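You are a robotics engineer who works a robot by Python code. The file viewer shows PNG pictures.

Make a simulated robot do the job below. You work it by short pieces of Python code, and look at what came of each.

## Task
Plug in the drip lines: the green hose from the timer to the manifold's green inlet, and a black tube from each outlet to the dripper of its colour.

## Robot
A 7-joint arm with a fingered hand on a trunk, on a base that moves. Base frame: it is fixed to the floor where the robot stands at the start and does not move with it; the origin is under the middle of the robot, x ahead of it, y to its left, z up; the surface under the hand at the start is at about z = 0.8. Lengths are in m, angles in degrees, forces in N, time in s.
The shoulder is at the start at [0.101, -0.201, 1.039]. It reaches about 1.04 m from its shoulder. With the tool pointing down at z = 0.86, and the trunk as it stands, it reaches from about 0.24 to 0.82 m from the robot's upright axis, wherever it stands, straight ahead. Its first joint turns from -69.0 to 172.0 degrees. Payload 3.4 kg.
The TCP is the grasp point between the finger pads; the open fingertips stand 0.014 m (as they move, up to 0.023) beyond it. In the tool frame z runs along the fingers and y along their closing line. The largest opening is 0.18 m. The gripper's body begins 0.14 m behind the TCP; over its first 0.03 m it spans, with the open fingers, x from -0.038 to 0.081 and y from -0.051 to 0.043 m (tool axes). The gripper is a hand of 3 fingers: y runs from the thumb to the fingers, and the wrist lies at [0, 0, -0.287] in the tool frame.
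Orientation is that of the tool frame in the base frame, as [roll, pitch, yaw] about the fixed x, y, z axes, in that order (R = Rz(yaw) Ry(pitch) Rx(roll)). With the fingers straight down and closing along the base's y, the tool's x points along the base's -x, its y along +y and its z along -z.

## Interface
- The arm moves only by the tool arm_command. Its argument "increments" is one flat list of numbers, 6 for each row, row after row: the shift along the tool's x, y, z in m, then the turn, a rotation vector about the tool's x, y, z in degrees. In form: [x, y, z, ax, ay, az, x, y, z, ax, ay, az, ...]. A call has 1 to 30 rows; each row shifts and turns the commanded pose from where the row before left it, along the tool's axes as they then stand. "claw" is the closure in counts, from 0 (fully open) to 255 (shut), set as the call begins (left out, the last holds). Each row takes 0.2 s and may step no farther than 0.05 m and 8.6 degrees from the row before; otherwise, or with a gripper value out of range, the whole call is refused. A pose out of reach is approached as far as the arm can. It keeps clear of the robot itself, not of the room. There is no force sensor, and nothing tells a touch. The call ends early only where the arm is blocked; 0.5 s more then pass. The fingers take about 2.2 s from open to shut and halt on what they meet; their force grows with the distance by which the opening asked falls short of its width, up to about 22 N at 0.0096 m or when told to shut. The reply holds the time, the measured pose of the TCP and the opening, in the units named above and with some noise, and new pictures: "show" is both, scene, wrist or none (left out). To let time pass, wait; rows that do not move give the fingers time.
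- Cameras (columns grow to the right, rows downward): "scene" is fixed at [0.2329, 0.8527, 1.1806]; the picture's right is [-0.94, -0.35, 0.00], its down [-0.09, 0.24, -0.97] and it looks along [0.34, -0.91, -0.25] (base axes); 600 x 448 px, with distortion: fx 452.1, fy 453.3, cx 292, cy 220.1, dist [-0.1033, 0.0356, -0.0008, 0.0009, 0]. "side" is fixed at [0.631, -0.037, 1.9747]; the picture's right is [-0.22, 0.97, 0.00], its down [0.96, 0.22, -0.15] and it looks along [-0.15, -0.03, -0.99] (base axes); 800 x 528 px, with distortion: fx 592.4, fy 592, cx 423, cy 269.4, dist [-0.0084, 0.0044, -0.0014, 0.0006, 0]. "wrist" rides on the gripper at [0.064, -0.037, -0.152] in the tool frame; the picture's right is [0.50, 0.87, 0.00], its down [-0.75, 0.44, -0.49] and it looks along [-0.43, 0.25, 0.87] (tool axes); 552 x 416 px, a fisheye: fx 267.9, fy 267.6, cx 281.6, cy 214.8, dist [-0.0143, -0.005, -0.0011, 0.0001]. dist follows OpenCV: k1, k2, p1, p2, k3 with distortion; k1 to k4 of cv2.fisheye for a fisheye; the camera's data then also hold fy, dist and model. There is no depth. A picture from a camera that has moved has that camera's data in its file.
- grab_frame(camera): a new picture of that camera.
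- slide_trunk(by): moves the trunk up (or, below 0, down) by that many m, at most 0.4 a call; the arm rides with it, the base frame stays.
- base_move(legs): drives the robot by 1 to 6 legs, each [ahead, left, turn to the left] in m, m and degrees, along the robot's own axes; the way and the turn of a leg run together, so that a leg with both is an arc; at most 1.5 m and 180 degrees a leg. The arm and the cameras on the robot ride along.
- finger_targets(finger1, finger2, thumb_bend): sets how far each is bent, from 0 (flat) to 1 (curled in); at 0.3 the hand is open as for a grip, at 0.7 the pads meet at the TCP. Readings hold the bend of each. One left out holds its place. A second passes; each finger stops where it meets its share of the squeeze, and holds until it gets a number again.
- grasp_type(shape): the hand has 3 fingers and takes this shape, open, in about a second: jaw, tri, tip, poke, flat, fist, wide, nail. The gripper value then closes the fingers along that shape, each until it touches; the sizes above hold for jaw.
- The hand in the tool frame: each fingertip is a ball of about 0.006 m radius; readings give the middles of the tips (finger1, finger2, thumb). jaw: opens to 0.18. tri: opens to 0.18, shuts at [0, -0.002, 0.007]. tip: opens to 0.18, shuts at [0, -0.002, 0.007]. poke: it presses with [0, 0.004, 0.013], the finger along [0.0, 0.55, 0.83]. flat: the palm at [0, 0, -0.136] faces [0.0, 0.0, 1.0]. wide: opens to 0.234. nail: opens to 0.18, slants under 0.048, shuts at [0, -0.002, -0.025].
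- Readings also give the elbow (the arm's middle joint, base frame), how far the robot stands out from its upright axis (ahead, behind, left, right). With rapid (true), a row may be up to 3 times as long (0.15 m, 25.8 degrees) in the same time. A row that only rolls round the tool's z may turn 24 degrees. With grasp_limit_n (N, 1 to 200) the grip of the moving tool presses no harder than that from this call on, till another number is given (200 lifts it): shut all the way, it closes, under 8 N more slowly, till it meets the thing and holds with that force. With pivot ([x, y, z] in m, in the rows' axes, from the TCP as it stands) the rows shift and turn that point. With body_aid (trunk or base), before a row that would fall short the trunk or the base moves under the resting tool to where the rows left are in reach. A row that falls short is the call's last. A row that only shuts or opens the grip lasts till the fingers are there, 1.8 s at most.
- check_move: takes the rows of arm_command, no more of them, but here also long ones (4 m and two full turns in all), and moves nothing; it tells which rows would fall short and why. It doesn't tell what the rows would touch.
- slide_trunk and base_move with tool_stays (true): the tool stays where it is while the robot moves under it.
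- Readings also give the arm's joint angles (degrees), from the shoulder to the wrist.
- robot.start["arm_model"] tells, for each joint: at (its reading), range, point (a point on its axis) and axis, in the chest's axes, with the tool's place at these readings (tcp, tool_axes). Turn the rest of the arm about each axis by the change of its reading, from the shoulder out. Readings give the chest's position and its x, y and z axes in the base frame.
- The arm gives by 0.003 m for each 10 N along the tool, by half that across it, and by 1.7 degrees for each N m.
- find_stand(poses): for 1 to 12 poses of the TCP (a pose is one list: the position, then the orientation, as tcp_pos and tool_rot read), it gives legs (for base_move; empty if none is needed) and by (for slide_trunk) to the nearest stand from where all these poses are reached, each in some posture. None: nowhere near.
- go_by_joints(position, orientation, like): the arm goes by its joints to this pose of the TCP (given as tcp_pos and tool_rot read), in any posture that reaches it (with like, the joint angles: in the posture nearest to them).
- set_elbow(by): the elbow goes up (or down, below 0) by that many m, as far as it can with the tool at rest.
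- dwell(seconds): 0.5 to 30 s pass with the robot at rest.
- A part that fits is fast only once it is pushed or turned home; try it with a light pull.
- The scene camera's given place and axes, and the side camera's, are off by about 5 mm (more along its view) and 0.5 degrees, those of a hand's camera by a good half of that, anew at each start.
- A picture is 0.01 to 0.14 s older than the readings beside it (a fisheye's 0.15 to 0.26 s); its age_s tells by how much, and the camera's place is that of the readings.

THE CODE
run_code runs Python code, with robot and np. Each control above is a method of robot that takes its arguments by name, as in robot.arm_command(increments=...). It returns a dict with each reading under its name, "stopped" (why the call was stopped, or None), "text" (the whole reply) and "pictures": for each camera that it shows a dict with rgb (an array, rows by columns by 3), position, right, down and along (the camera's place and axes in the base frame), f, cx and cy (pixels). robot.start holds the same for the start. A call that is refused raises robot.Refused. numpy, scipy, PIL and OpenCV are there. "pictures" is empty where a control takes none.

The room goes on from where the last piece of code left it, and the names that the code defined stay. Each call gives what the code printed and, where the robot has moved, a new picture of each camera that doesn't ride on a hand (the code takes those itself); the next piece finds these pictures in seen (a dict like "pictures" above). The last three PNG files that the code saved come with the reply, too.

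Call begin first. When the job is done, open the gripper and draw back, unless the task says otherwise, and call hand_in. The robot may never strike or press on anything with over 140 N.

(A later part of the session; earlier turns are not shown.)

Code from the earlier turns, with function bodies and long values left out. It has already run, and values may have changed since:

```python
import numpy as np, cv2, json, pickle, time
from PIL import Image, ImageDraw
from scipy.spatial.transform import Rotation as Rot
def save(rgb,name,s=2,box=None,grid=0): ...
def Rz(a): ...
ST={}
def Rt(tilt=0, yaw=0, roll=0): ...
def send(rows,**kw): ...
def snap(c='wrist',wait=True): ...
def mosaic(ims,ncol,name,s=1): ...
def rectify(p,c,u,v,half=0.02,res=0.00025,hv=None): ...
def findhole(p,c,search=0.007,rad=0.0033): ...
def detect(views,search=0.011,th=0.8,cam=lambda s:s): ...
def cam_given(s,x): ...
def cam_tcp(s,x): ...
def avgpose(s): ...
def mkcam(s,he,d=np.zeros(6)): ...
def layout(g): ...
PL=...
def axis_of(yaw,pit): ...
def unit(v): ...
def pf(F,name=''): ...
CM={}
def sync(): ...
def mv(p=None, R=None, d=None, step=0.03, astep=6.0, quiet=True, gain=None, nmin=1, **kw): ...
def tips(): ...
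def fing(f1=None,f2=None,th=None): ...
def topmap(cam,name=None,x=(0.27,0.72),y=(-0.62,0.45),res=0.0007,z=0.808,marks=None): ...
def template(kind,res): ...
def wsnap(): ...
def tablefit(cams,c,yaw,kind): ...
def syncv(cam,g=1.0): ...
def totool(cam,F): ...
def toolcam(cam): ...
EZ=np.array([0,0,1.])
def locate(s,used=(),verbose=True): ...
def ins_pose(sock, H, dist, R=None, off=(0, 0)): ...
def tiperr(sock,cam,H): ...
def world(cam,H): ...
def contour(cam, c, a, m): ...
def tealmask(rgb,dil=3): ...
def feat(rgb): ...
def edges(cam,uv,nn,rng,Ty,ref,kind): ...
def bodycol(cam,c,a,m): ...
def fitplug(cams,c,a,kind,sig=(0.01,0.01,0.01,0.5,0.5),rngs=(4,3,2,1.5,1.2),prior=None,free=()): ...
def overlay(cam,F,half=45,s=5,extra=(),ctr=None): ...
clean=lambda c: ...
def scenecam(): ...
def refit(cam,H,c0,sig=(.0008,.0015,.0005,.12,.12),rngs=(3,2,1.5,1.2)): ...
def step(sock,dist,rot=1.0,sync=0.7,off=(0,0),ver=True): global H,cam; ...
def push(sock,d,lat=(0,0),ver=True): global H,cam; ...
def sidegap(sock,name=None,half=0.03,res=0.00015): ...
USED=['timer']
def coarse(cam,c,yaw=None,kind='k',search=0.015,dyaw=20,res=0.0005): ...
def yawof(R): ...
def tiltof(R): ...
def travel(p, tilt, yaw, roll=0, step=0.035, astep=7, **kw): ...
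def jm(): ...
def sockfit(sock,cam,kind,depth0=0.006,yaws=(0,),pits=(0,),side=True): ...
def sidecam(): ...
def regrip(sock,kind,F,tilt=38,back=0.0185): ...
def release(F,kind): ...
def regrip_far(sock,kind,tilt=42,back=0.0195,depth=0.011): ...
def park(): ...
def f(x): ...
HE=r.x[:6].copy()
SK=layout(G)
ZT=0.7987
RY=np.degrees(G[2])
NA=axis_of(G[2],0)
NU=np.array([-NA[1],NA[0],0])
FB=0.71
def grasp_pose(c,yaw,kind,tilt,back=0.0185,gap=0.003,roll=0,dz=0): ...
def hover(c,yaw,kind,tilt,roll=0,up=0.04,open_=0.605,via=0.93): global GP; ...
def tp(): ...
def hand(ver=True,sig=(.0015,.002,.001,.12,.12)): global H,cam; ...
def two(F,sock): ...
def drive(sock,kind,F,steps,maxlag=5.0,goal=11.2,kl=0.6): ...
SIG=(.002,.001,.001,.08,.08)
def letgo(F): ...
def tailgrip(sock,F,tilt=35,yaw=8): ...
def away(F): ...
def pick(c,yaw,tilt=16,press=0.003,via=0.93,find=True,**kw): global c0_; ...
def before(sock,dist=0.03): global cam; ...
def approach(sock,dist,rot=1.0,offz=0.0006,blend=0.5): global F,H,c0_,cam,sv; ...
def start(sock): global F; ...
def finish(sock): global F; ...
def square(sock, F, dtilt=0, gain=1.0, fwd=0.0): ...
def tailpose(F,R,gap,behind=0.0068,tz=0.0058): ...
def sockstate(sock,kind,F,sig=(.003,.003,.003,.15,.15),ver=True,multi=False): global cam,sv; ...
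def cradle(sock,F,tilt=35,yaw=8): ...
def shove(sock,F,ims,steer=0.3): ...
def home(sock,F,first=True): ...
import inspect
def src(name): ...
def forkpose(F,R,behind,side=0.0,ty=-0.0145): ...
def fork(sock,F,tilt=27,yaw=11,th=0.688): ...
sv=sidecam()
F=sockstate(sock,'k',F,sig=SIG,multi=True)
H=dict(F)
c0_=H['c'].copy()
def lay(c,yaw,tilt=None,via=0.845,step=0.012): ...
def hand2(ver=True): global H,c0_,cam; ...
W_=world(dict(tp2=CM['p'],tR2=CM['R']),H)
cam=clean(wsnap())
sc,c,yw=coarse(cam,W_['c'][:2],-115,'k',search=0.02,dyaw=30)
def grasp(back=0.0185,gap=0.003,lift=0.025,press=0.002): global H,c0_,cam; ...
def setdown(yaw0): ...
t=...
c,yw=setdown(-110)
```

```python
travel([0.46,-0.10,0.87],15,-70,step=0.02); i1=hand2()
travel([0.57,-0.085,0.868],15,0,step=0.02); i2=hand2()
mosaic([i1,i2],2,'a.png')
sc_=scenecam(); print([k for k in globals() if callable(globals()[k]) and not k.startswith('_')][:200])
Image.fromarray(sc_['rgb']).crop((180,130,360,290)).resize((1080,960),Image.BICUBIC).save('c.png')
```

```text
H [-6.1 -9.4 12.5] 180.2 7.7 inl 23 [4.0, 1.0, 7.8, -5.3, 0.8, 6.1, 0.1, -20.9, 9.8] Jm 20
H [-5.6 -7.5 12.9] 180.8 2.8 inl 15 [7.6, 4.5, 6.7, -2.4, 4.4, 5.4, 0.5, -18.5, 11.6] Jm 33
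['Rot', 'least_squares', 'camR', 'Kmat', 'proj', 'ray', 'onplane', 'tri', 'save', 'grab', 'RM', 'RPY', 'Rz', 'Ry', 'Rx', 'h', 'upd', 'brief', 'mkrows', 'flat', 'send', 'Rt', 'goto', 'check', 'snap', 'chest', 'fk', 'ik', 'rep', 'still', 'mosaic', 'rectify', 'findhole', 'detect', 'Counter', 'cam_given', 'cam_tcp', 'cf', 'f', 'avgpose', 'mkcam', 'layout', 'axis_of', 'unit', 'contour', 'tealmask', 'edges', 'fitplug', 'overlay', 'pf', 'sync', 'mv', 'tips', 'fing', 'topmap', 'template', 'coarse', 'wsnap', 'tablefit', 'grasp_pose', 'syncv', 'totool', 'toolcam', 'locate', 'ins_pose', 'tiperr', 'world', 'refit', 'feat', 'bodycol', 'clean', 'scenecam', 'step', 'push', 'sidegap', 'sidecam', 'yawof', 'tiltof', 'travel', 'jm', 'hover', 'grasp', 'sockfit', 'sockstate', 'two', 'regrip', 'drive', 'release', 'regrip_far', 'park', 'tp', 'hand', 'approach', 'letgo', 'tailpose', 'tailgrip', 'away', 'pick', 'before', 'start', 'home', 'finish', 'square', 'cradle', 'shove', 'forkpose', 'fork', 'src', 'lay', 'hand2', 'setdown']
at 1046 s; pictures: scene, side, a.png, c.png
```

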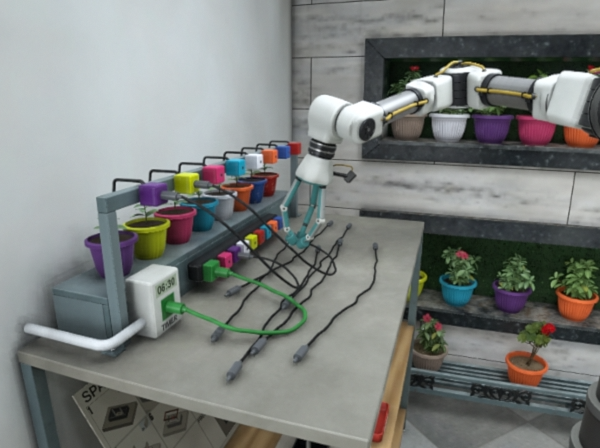

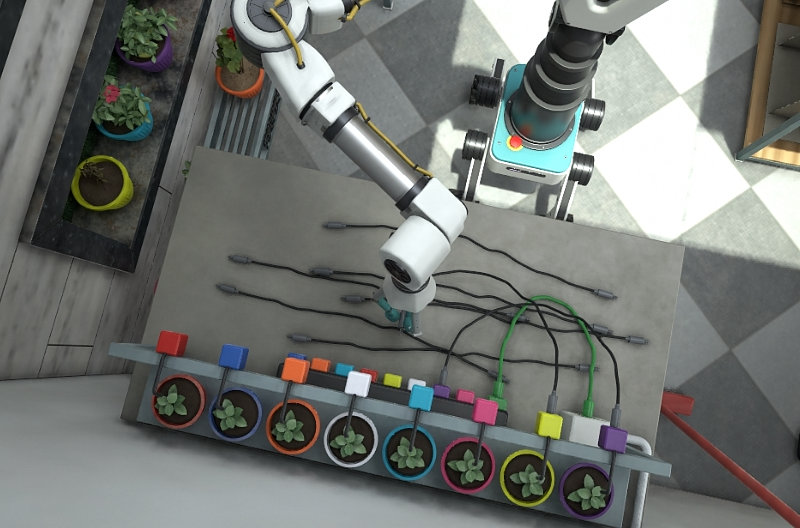

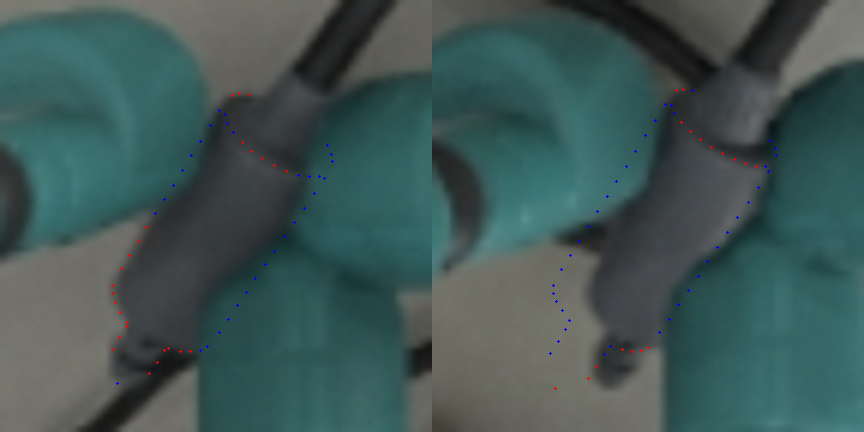

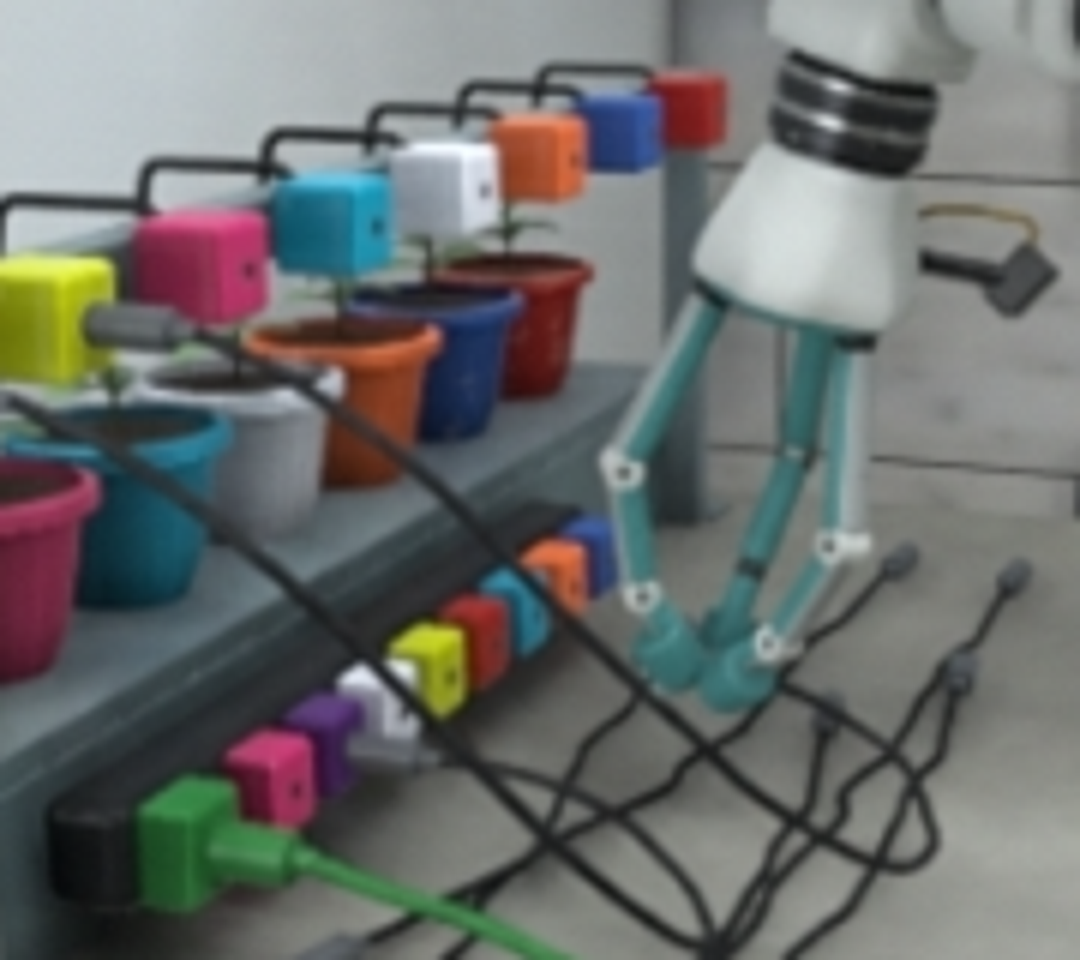

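```python
open('lib17.py','w').write('''
MINT=8
def hfit(cam,H,wide=True):
    global c0_
    t=tips(); yc=((t[0,1]+t[1,1])/2+t[2,1])/2-0.0002; best=None
    G=refit(cam,H,c0_,sig=(.0015,.002,.001,.12,.12)); G['sc']=G['inl']+1.5; best=G
    if wide or G['inl']<21:
        for dy in (0,0.0015):
            for pit in (H['pit']-7,H['pit'],H['pit']+7):
                for yw in (-5,3):
                    G=dict(H); G['c']=np.array([c0_[0],yc+dy,c0_[2]]); G['a']=np.array([-np.cos(np.radians(pit))*np.cos(np.radians(yw)),-np.sin(np.radians(yw)),np.sin(np.radians(pit))])
                    G=refit(cam,G,G['c'],sig=(.0015,.002,.001,.1,.1)); G['sc']=G['inl']
                    if G['sc']>best['sc']: best=G
    c0_=c0_*0.5+best['c']*0.5; c0_[1]=best['c'][1]
    return best
def hand(ver=True,wide=False):
    global cam,H
    cam=wsnap(); H=hfit(cam,H,wide)
    if ver: print('H',(H['c']*1000).round(1),'%.1f %.1f inl %.0f'%(H['yaw']%360,H['pit'],H['inl']),tp(),'Jm %.0f'%jm()[1])
    return overlay(toolcam(cam),H,36,6,ctr=c0_)
def hand2(ver=True): return hand(ver,True)
def ins_pose(sock,H,dist,R=None,off=(0,0)):
    m=PL[H['kind']]; tip=H['c']+H['a']*(m['L']/2+m['Lb'])
    if R is None:
        pit=max(H['pit'],MINT); hz=unit(H['a']*[1,1,0]); ae=hz*np.cos(np.radians(pit))+np.array([0,0,np.sin(np.radians(pit))])
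        Rn=Rt(pit,RY); a=Rn@ae; ax=np.cross(a,NA); R=Rot.from_rotvec(ax).as_matrix()@Rn
    return SK[sock]-NA*dist+NU*off[0]+EZ*off[1]-R@tip,R
''')
exec(compile(open('lib17.py').read(),'lib17.py','exec'))
i1=hand2(); i2=before('m_yellow'); mosaic([i1,i2],2,'a.png')
```

```text
H [-4.2 -5.4 12.8] 173.3 8.5 inl 21 [7.6, 4.5, 6.7, -2.4, 4.4, 5.4, 0.5, -18.5, 11.6] Jm 33
H [-4.2 -5.5 12.8] 173.3 8.4 inl 21 [7.6, 4.5, 6.7, -2.4, 4.4, 5.4, 0.5, -18.5, 11.6] Jm 33
H [-4.1 -5.4 12.7] 173.2 7.9 inl 18 [7.6, 4.5, 6.7, -2.4, 4.4, 5.4, 0.5, -18.5, 11.6] Jm 37
before (array([-29.7052,  -0.2969,   0.2804]), array([0.2265, 0.8756])) 6
at 1050 s; pictures: scene, side, a.png
```

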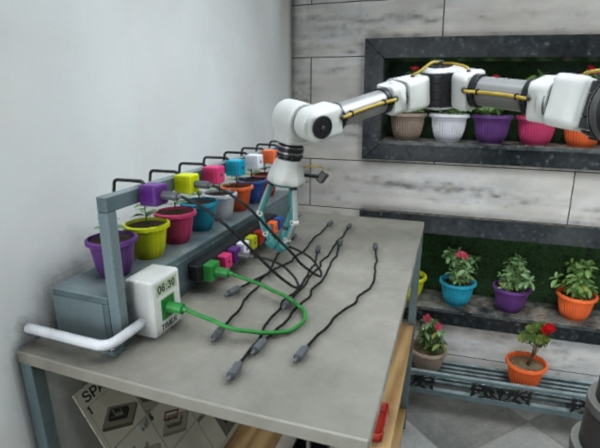

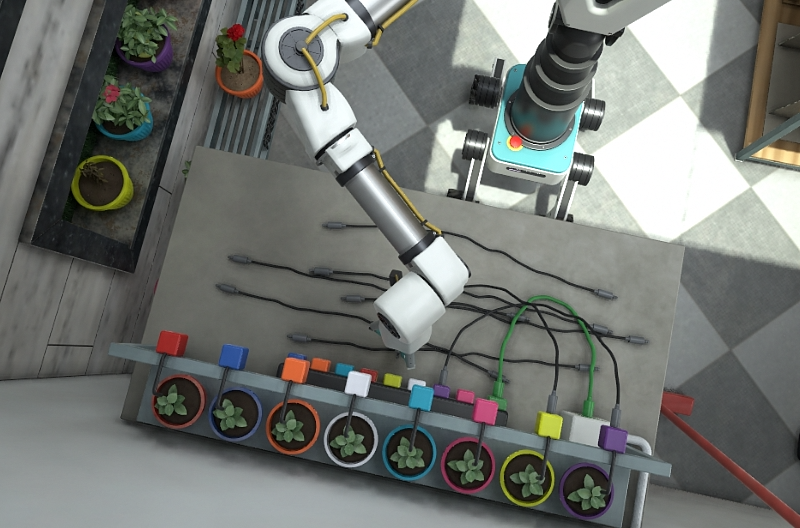

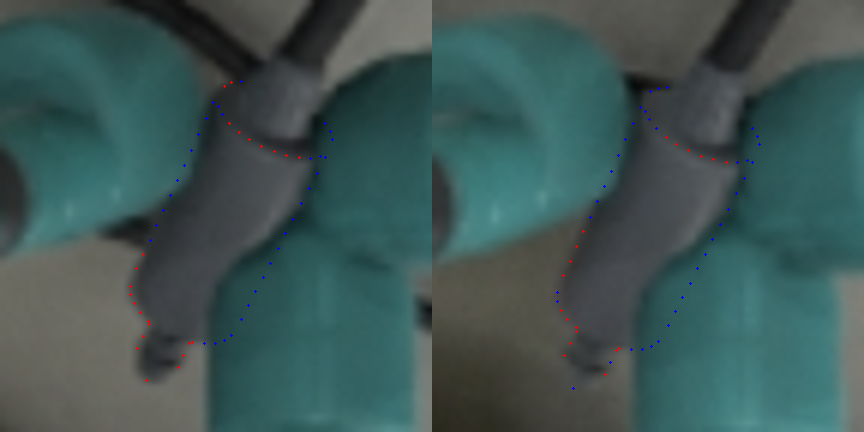

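```python
open('lib18.py','w').write('''
def look(sock,ver=True,slide=0.0):
    global cam,H,F,c0_,sv
    cam=clean(locate(snap(),USED+[sock],verbose=False)); H1=hfit(cam,H,False)
    if slide>0:
        c0=c0_.copy(); G=dict(H); G['c']=H['c']-H['a']*slide; G=refit(cam,G,G['c'],sig=(.0015,.002,.001,.1,.1))
        if G['inl']>H1['inl']+1.5: H1=G; c0_=G['c'].copy()
    H=H1; e,an=tiperr(sock,cam,H); lag=(cam['tp2']-CM['p'])*1000
    F=world(cam,H); F['tip']=e; F['ang']=np.array([np.degrees(np.arctan2(F['a'][1],F['a'][0]))-RY,np.degrees(np.arcsin(F['a'][2]))]); F['lag']=lag
    if ver: print('H',(H['c']*1000).round(1),'%.1f %.1f inl %.0f'%(H['yaw']%360,H['pit'],H['inl']),'tip',e.round(1),'ang',F['ang'].round(1),'lag',lag.round(1),'n',cam['n'],'tilt %.0f'%tiltof(CM['R']))
    return overlay(cam,F,36,5,extra=[SK[sock]])
def approach(sock,dist,rot=1.0,offz=0.0006):
    p,R=ins_pose(sock,H,dist)
    R=Rot.from_rotvec(rot*Rot.from_matrix(R@CM['R'].T).as_rotvec()).as_matrix()@CM['R']
    p,R=ins_pose(sock,H,dist,R,(0,offz)); mv(p,R,step=0.004,astep=1.5,gain=0,nmin=2)
    im=look(sock); syncv(cam,0.7); return im
def drive2(sock,steps,goal=7.3,maxlag=1.9,maxslip=0.0025):
    x0=H['c'][0]; ims=[]
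    for d in steps:
        lat=F['lag']/1000*[0,0.3,0.3] if F['tip'][0]>2.5 else np.zeros(3)
        mv(d=NA*d+lat,step=0.002,nmin=2,gain=0); ims.append(look(sock,slide=d))
        if F['tip'][0]>goal or F['lag'][0]<-maxlag or abs(F['ang']).max()>12 or H['c'][0]-x0>maxslip: break
    return ims
def start(sock):
    ims=[approach(sock,0.012),approach(sock,0.005,0.5),approach(sock,0.003,0)]
    p,R=ins_pose(sock,H,0.002,CM['R'],(0,0.0006)); corr=(p-CM['p'])*1000; print('corr',corr.round(1))
    if np.hypot(*corr[1:])>1.2: ims.append(approach(sock,0.003,0)); p,R=ins_pose(sock,H,0.002,CM['R'],(0,0.0006))
    mv(p,R,nmin=2,gain=0); i2=drive2(sock,[0.003,0.002,0.002,0.002,0.002,0.002])
    mosaic([ims[0],ims[-1]]+i2,4,'a.png'); save(sidegap(sock),'b.png',1)
''')
exec(compile(open('lib18.py').read(),'lib18.py','exec'))
start('m_yellow')
```

```text
H [-4.5 -5.4 13. ] 175.3 7.0 inl 19 tip [-12.2  -0.1   1. ] ang [-2.   0.9] lag [-0.5  0.9  0.2] n 4 tilt 8
H [-4.4 -5.5 13. ] 175.2 7.9 inl 18 tip [-4.5 -0.3  0. ] ang [-1.4 -0. ] lag [ 0.7 -0.1 -0. ] n 4 tilt 8
H [-4.2 -5.5 13.2] 175.4 8.7 inl 20 tip [-2.6 -0.3 -0.1] ang [-1.6 -0.7] lag [ 0.5 -0.1 -0.2] n 4 tilt 8
corr [0.7 0.3 0.6]
H [-4.2 -5.3 12.9] 176.0 7.9 inl 18 tip [ 0.9 -0.5  1.4] ang [-2.1  0. ] lag [-0.1 -0.4  0.2] n 4 tilt 8
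H [-4.2 -5.6 13.2] 175.0 9.4 inl 17 tip [ 2.5 -0.3  0.8] ang [-1.2 -1.6] lag [-0.4 -0.4  0.7] n 4 tilt 8
H [-4.  -5.1 13.5] 175.8 10.2 inl 16 tip [3.8 0.3 0.2] ang [-1.6 -2.5] lag [-1.  -0.1  0.6] n 4 tilt 8
H [-5.2 -8.5 13.1] 172.6 9.9 inl 13 tip [4.8 0.8 1.1] ang [ 1.7 -2.2] lag [-2.9  2.4  0.7] n 4 tilt 8
at 1062 s; pictures: scene, side, a.png, b.png
```

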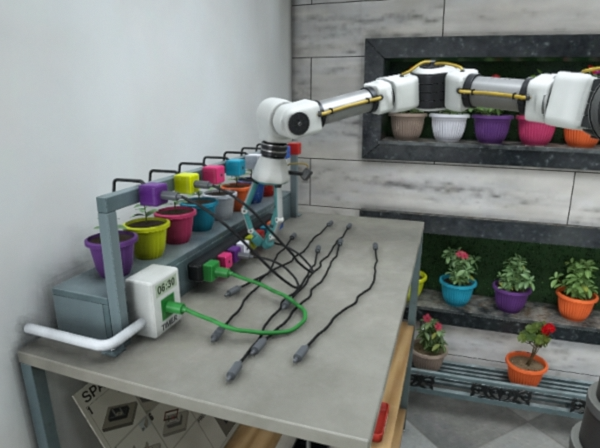

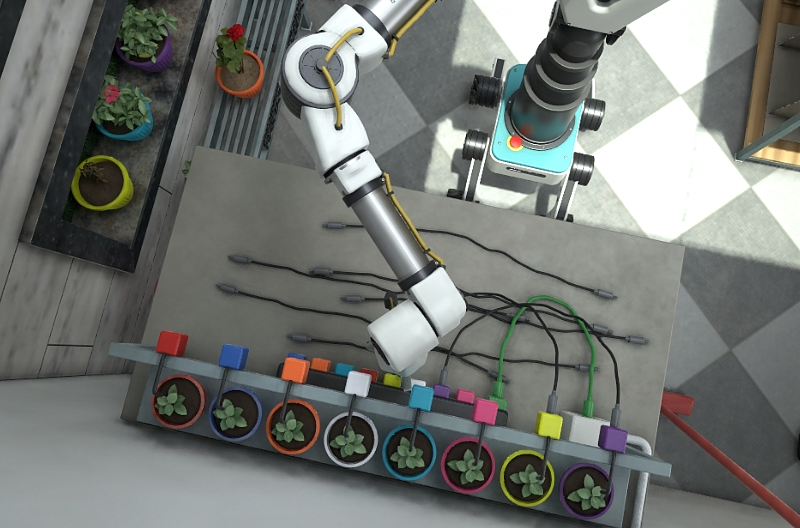

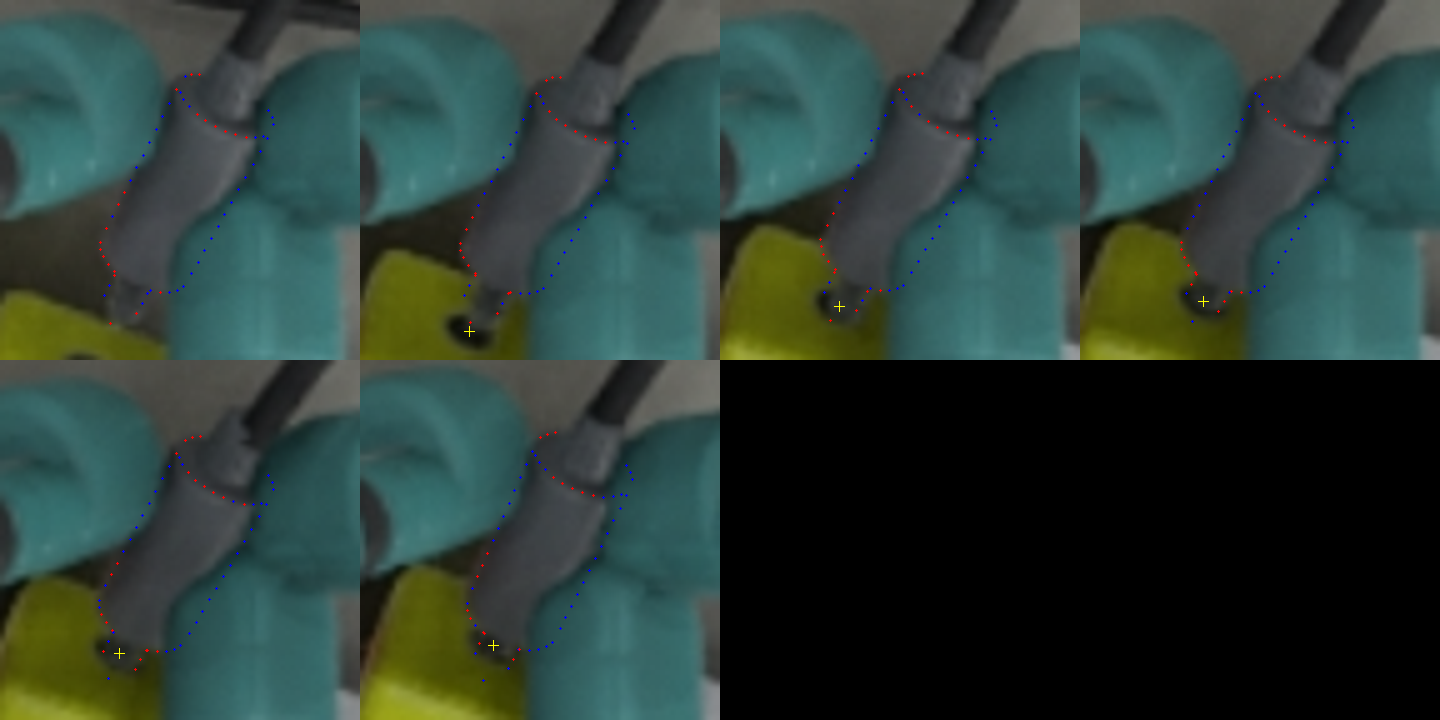

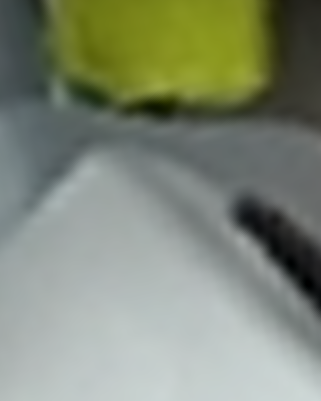

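```python
open('lib19.py','w').write('''
def lean(sock,dtilt=0,gain=0.0,fwd=0.0,ease=0.0):
    global H
    t=tips(); pin=((t[0]+t[1])/2+t[2])/2; P=CM['p']+CM['R']@pin; mouth=SK[sock]
    L=np.linalg.norm(P-mouth); ya,pi_=np.radians(F['ang']*gain)
    P2=P+NU*L*ya+EZ*L*pi_+NA*fwd+F['lag']/1000*ease
    R=Rz(-np.degrees(ya))@Rot.from_rotvec(-NU*np.radians(dtilt)).as_matrix()@CM['R']
    mv(P2-R@pin,R,step=0.0015,astep=1.5,gain=0,nmin=2)
    H=dict(H); Q=Rot.from_rotvec([0,np.radians(dtilt*0.7),0]).as_matrix(); H['a']=Q@H['a']; H['pit']=np.degrees(np.arcsin(H['a'][2]))
    return look(sock)
''')
exec(compile(open('lib19.py').read(),'lib19.py','exec'))
sock='m_yellow'; print(tp())
ims=[lean(sock,0,ease=0.7),lean(sock,5),lean(sock,5,gain=0.5)]; print(tp())
mosaic(ims,3,'a.png',1.3)
```

```text
[5.3, 0.2, 5.7, -5.5, 1.0, 4.8, 0.1, -19.8, 12.0]
H [-5.2 -9.6 12.9] 178.7 12.0 inl 14 tip [ 4.3 -1.8  0.3] ang [-4.2 -4.2] lag [-1.1  1.8  0.1] n 4 tilt 8
H [ -3.2 -11.3  13.6] 170.0 16.4 inl 13 tip [ 2.9 -0.2  0.2] ang [ 4.2 -4.1] lag [-0.8  1.3  0.5] n 4 tilt 13
H [ -2.6 -11.3  13.9] 165.3 16.7 inl 14 tip [2.5 1.1 0.8] ang [6.5 0.3] lag [-0.9  0.6  0.2] n 4 tilt 18
[6.8, -4.2, 7.6, -1.8, -2.0, 4.2, -0.1, -22.9, 12.8]
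at 1069 s; pictures: scene, side, a.png
```

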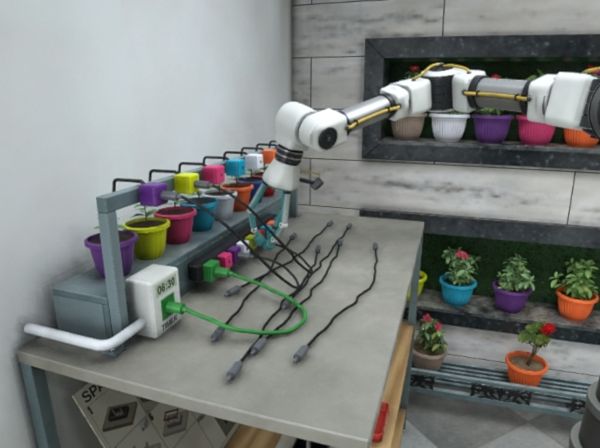

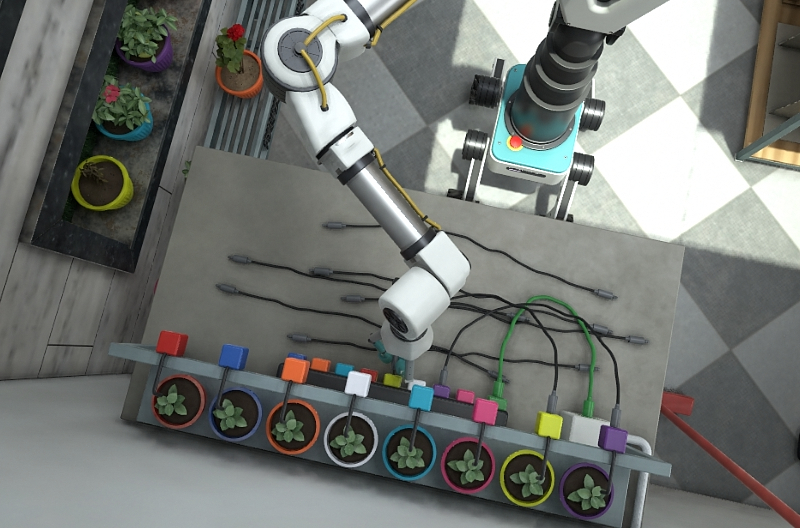

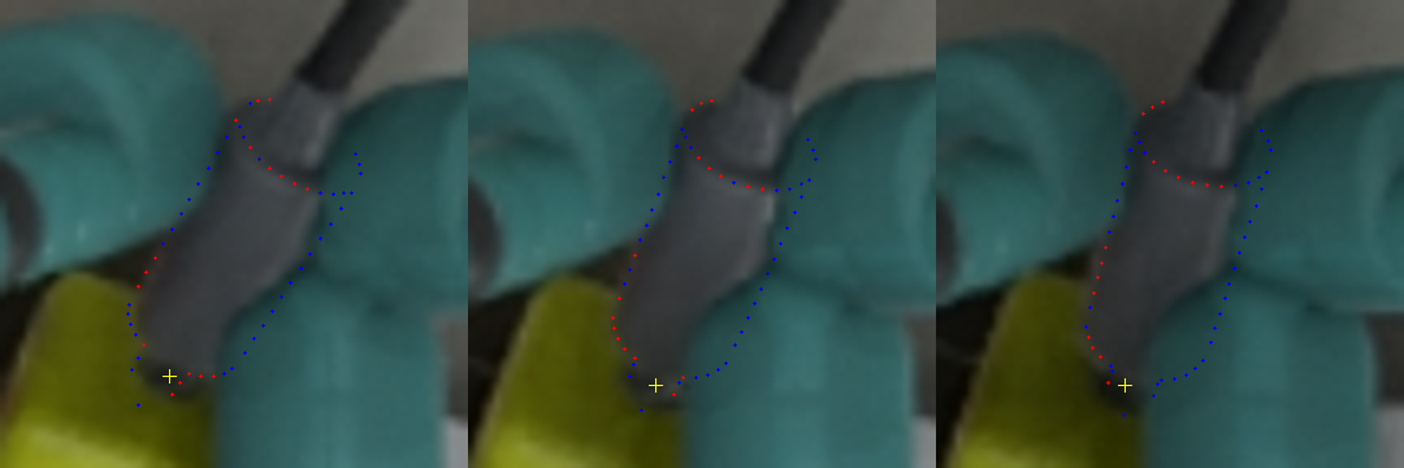

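```python
print(ST['r']['bend'],tp())
F=sockstate(sock,'k',F,sig=SIG,multi=True); print(totool(cam,F))
save(two(F,sock),'a.png',1.8); save(sidegap(sock),'b.png',1.5)
```

```text
[0.71, 0.72, 0.67] [6.8, -4.2, 7.6, -1.8, -2.0, 4.2, -0.1, -22.9, 12.8]
tip [1.7 1.1 1.1] ang [ 7.  -0.4] inl 13 lag [-0.9  0.6  0.1] n 4 fing [[-8, 10, 3], [-1, 10, 9], [-5, -11, -1]]
(array([-0.0021, -0.0115,  0.0131]), array([-0.9206,  0.2514,  0.2987]))
at 1069 s; pictures: scene, side, a.png, b.png
```

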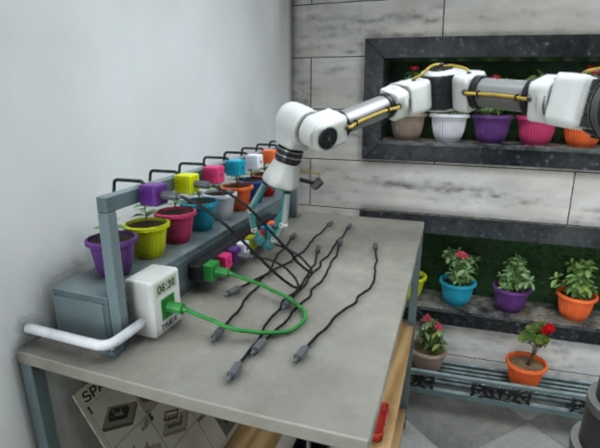

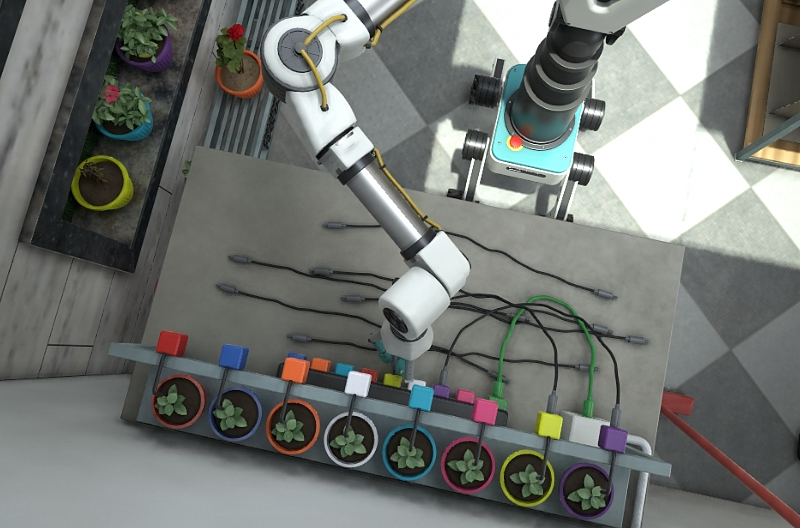

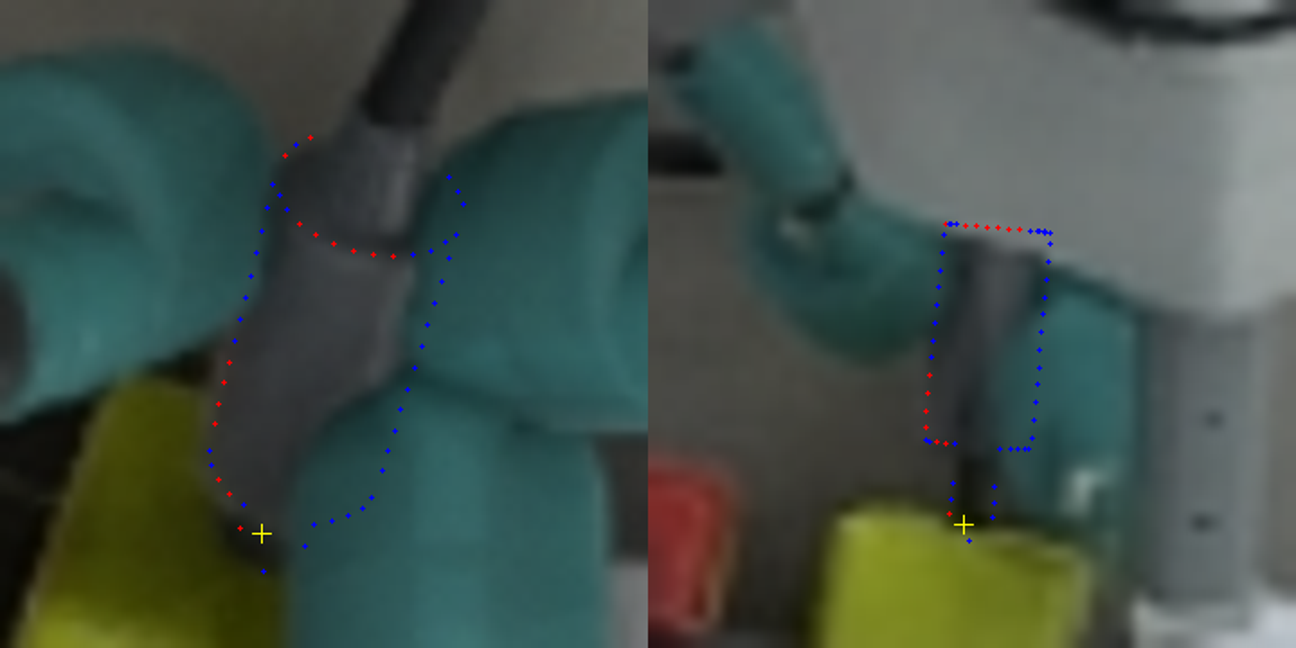

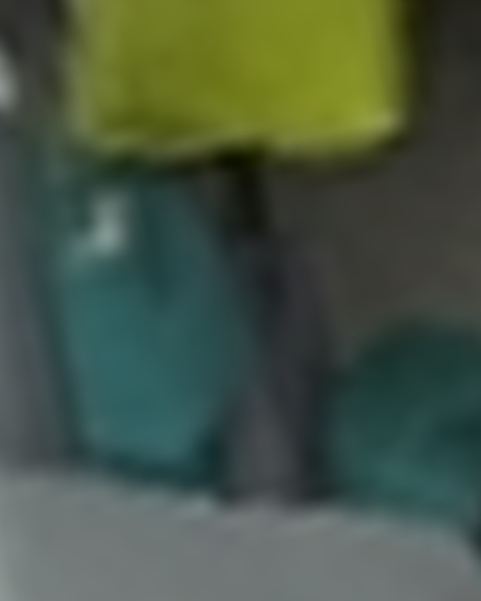

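```python
H['c'],H['a']=totool(cam,F); c0_=H['c'].copy()
mv(d=NU*0.003+NA*0.001,step=0.0015,nmin=2,gain=0); ims=[look(sock)]
ims+=drive2(sock,[0.0015]*5,maxlag=2.4); print(tp())
mosaic(ims,3,'a.png',1.2); save(sidegap(sock),'b.png',1.2)
```

```text
H [ -2.7 -11.4  12.7] 165.0 13.6 inl 12 tip [2.5 3.5 3.4] ang [6.7 3.7] lag [-1.7  0.1 -0. ] n 4 tilt 18
H [ -2.6 -12.5  12.8] 168.6 15.0 inl 14 tip [3.4 0.9 2.9] ang [3.1 2.4] lag [-2.1  0.1  0.4] n 4 tilt 18
H [ -2.3 -12.6  13. ] 168.4 16.9 inl 15 tip [4.7 1.  2.3] ang [3.2 0.6] lag [-2.1  0.2  0.6] n 4 tilt 18
H [ -1.5 -13.1  13.2] 167.3 18.5 inl 12 tip [5.  0.9 0.7] ang [ 4.2 -1.2] lag [-2.5 -0.   0.1] n 4 tilt 18
[7.1, -4.6, 6.9, -2.3, -3.5, 3.9, 0.1, -23.0, 12.4]
at 1075 s; pictures: scene, side, a.png, b.png
```

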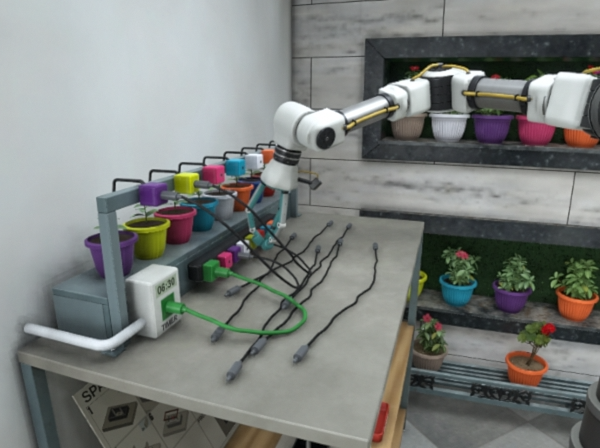

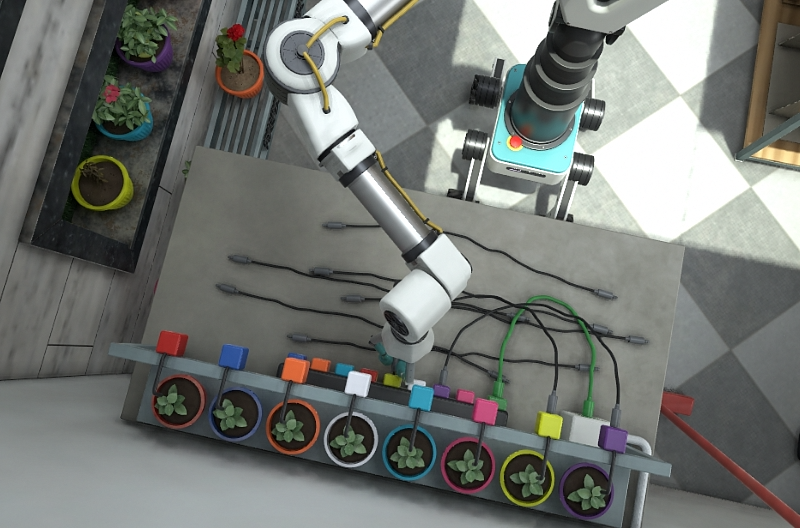

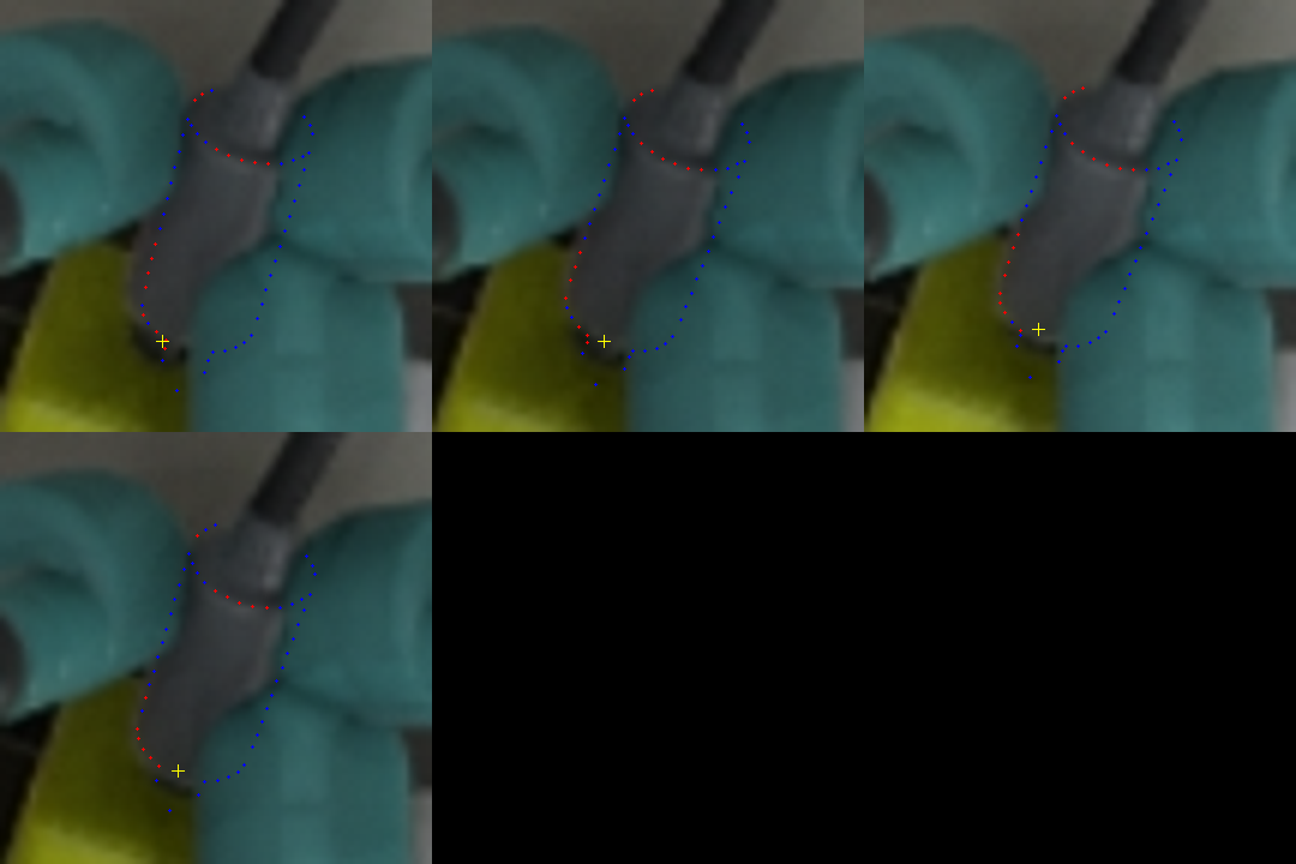

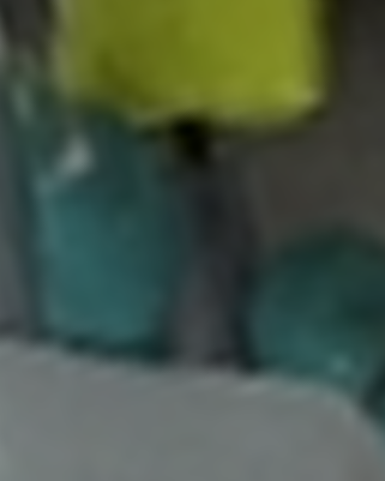

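```python
mv(d=NU*0.001,nmin=2,gain=0)
ims=drive2(sock,[0.0015]*3,maxlag=3.6,goal=7.0); print(tp())
mosaic(ims,3,'a.png',1.2); save(sidegap(sock),'b.png',1.2)
```

```text
H [ -1.5 -13.   13.3] 168.4 18.5 inl 13 tip [5.4 0.7 0.6] ang [ 3.1 -1.1] lag [-3.6 -0.8  0.1] n 4 tilt 18
H [ -1.7 -13.1  13.2] 168.6 15.4 inl 13 tip [6.3 0.6 2.1] ang [3.  1.9] lag [-4.3 -0.5 -0.1] n 4 tilt 18
[6.7, -5.4, 6.8, -0.7, -3.2, 4.3, -0.1, -25.6, 12.3]
at 1077 s; pictures: scene, side, a.png, b.png
```

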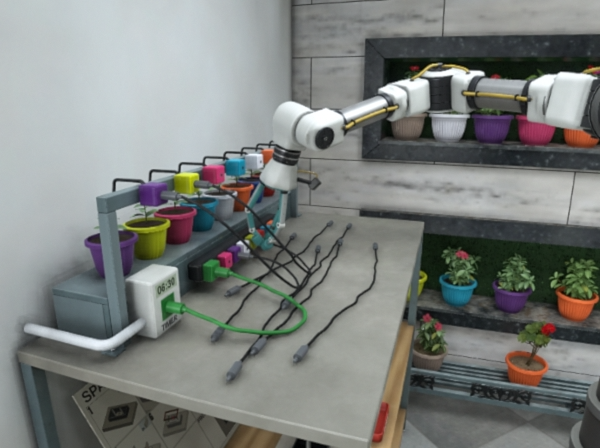

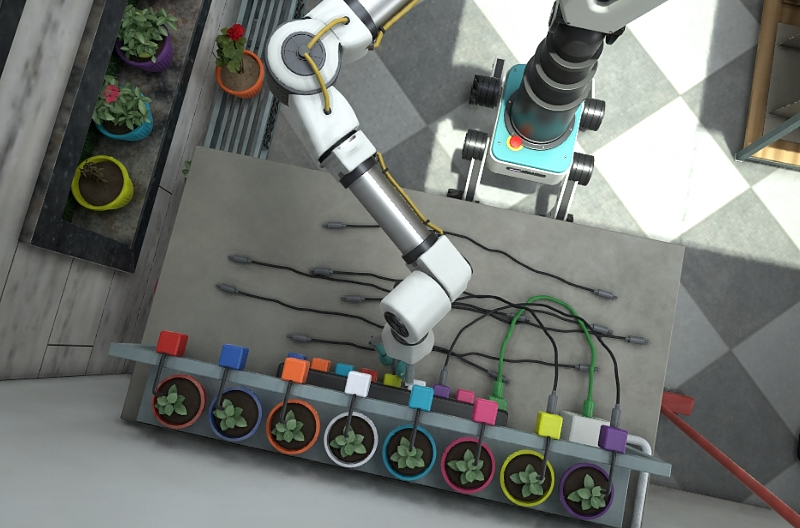

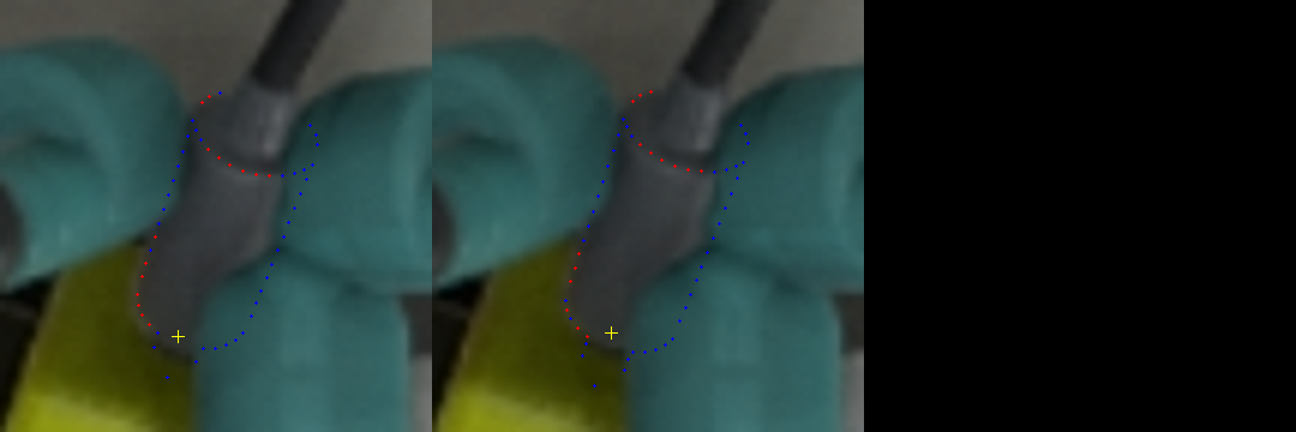

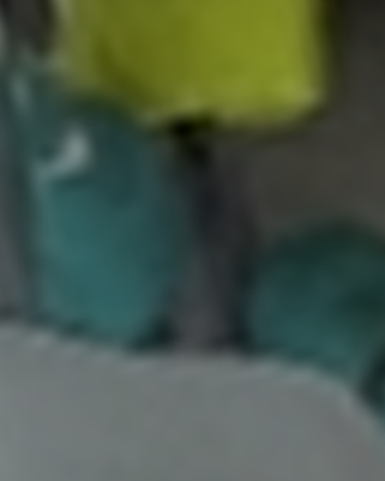

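```python
ims=[];g=[]
for i in range(4):
    ims+=drive2(sock,[0.0015],maxlag=9,goal=12); g.append(sidegap(sock))
    if F['lag'][0]<-7 or F['tip'][0]>10.8 or H['c'][0]>0.001: break
print(tp())
mosaic(ims,4,'a.png',1.1); mosaic(g,4,'b.png',1)
```

```text
H [  0.1 -13.4  13.5] 168.2 14.8 inl 12 tip [6.6 0.6 1.8] ang [3.4 2.4] lag [-3.9 -0.5  0.3] n 4 tilt 18
H [  0.5 -13.4  13.5] 168.9 15.1 inl 13 tip [6.6 0.4 1.7] ang [2.7 2.2] lag [-5.  -0.2  0.4] n 4 tilt 18
H [-0.3 -8.2 13.5] 185.1 20.0 inl 4 tip [12.6 -4.3  2.8] ang [-12.6  -2.3] lag [-1.5 -3.1  3. ] n 5 tilt 18
[3.4, 1.0, 6.0, -4.4, 6.8, 7.2, 0.0, -18.0, 10.7]
at 1087 s; pictures: scene, side, a.png, b.png
```

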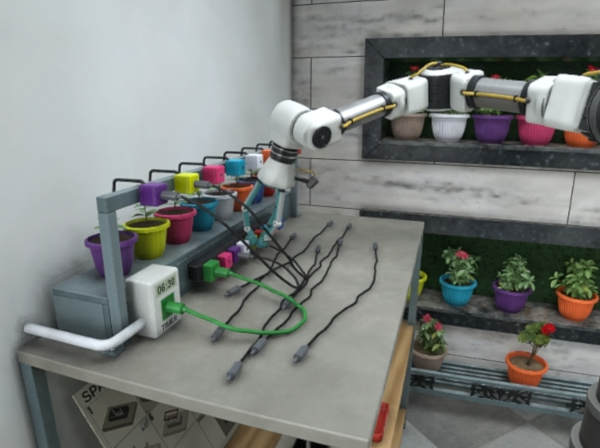

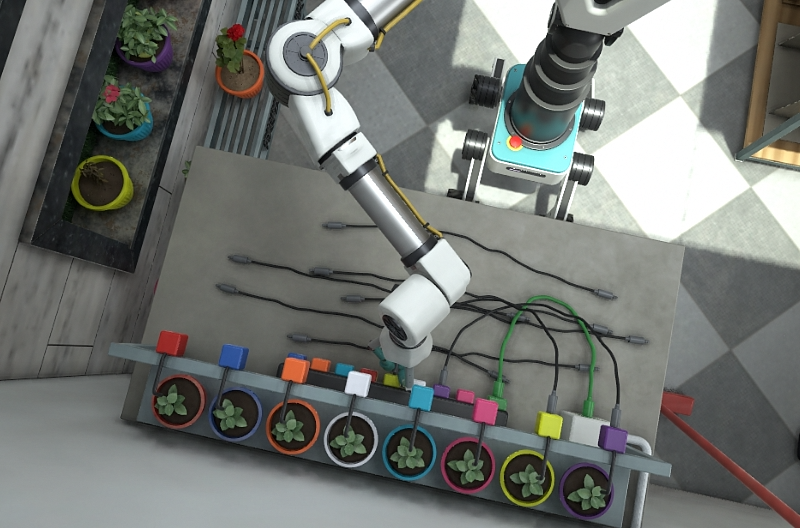

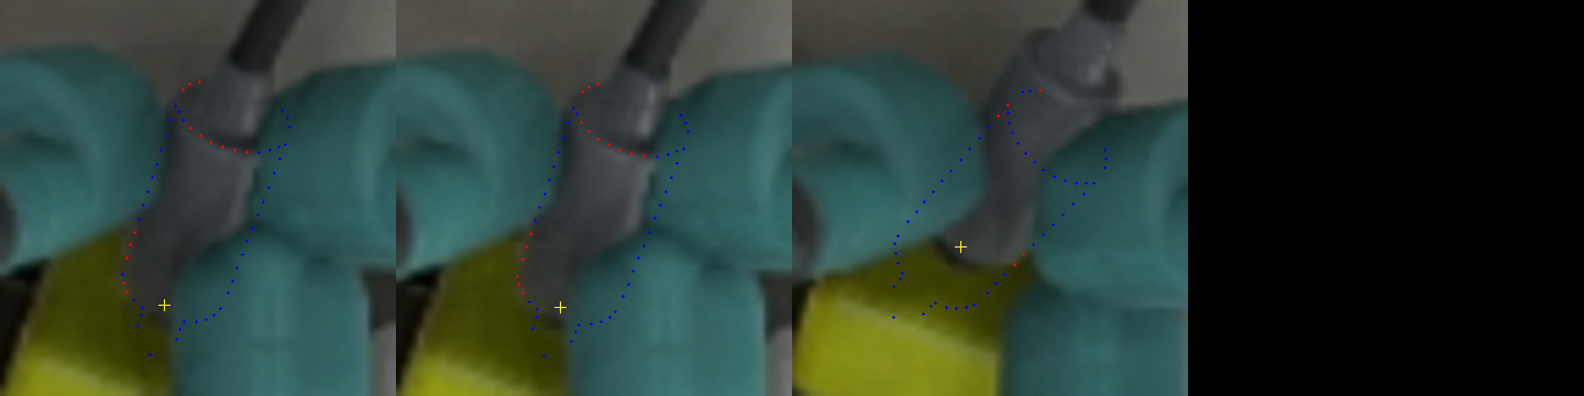

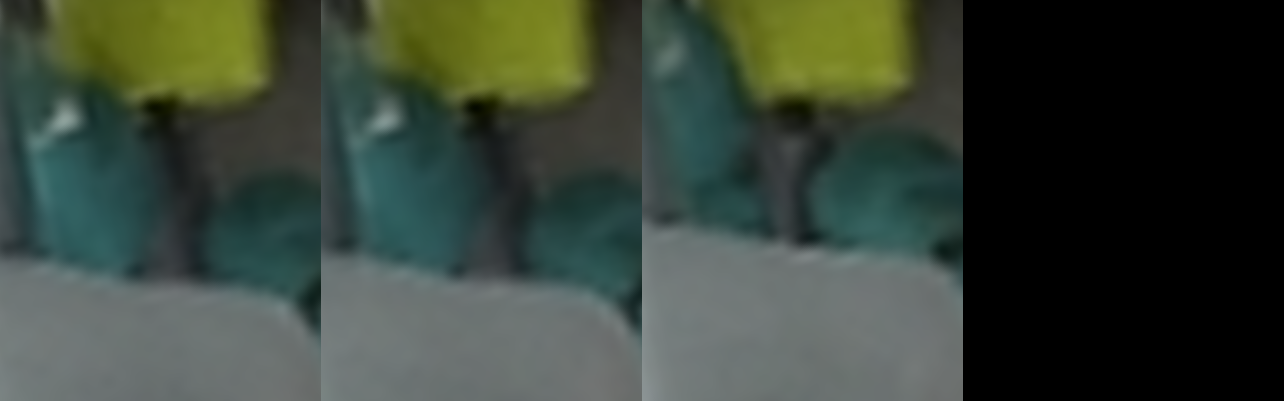

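```python
fing(th=0.615); mv(d=-NA*0.005+NU*0.001+EZ*0.001,nmin=4,gain=0); fing(FB,FB)
F=dict(F); F['a']=NA.copy(); F['c']=SK[sock]+NA*(0.0073-0.0257); F=sockstate(sock,'k',F,sig=SIG,multi=True); i0=two(F,sock)
save(i0,'a.png',1.5)
```

```text
tip [6.9 0.  1.9] ang [-2.8  4.1] inl 25 lag [-0.8  0.4  0.7] n 4 fing [[-4, 13, 10], [6, 16, 9], [-1, -14, 8]]
at 1091 s; pictures: scene, side, a.png
```

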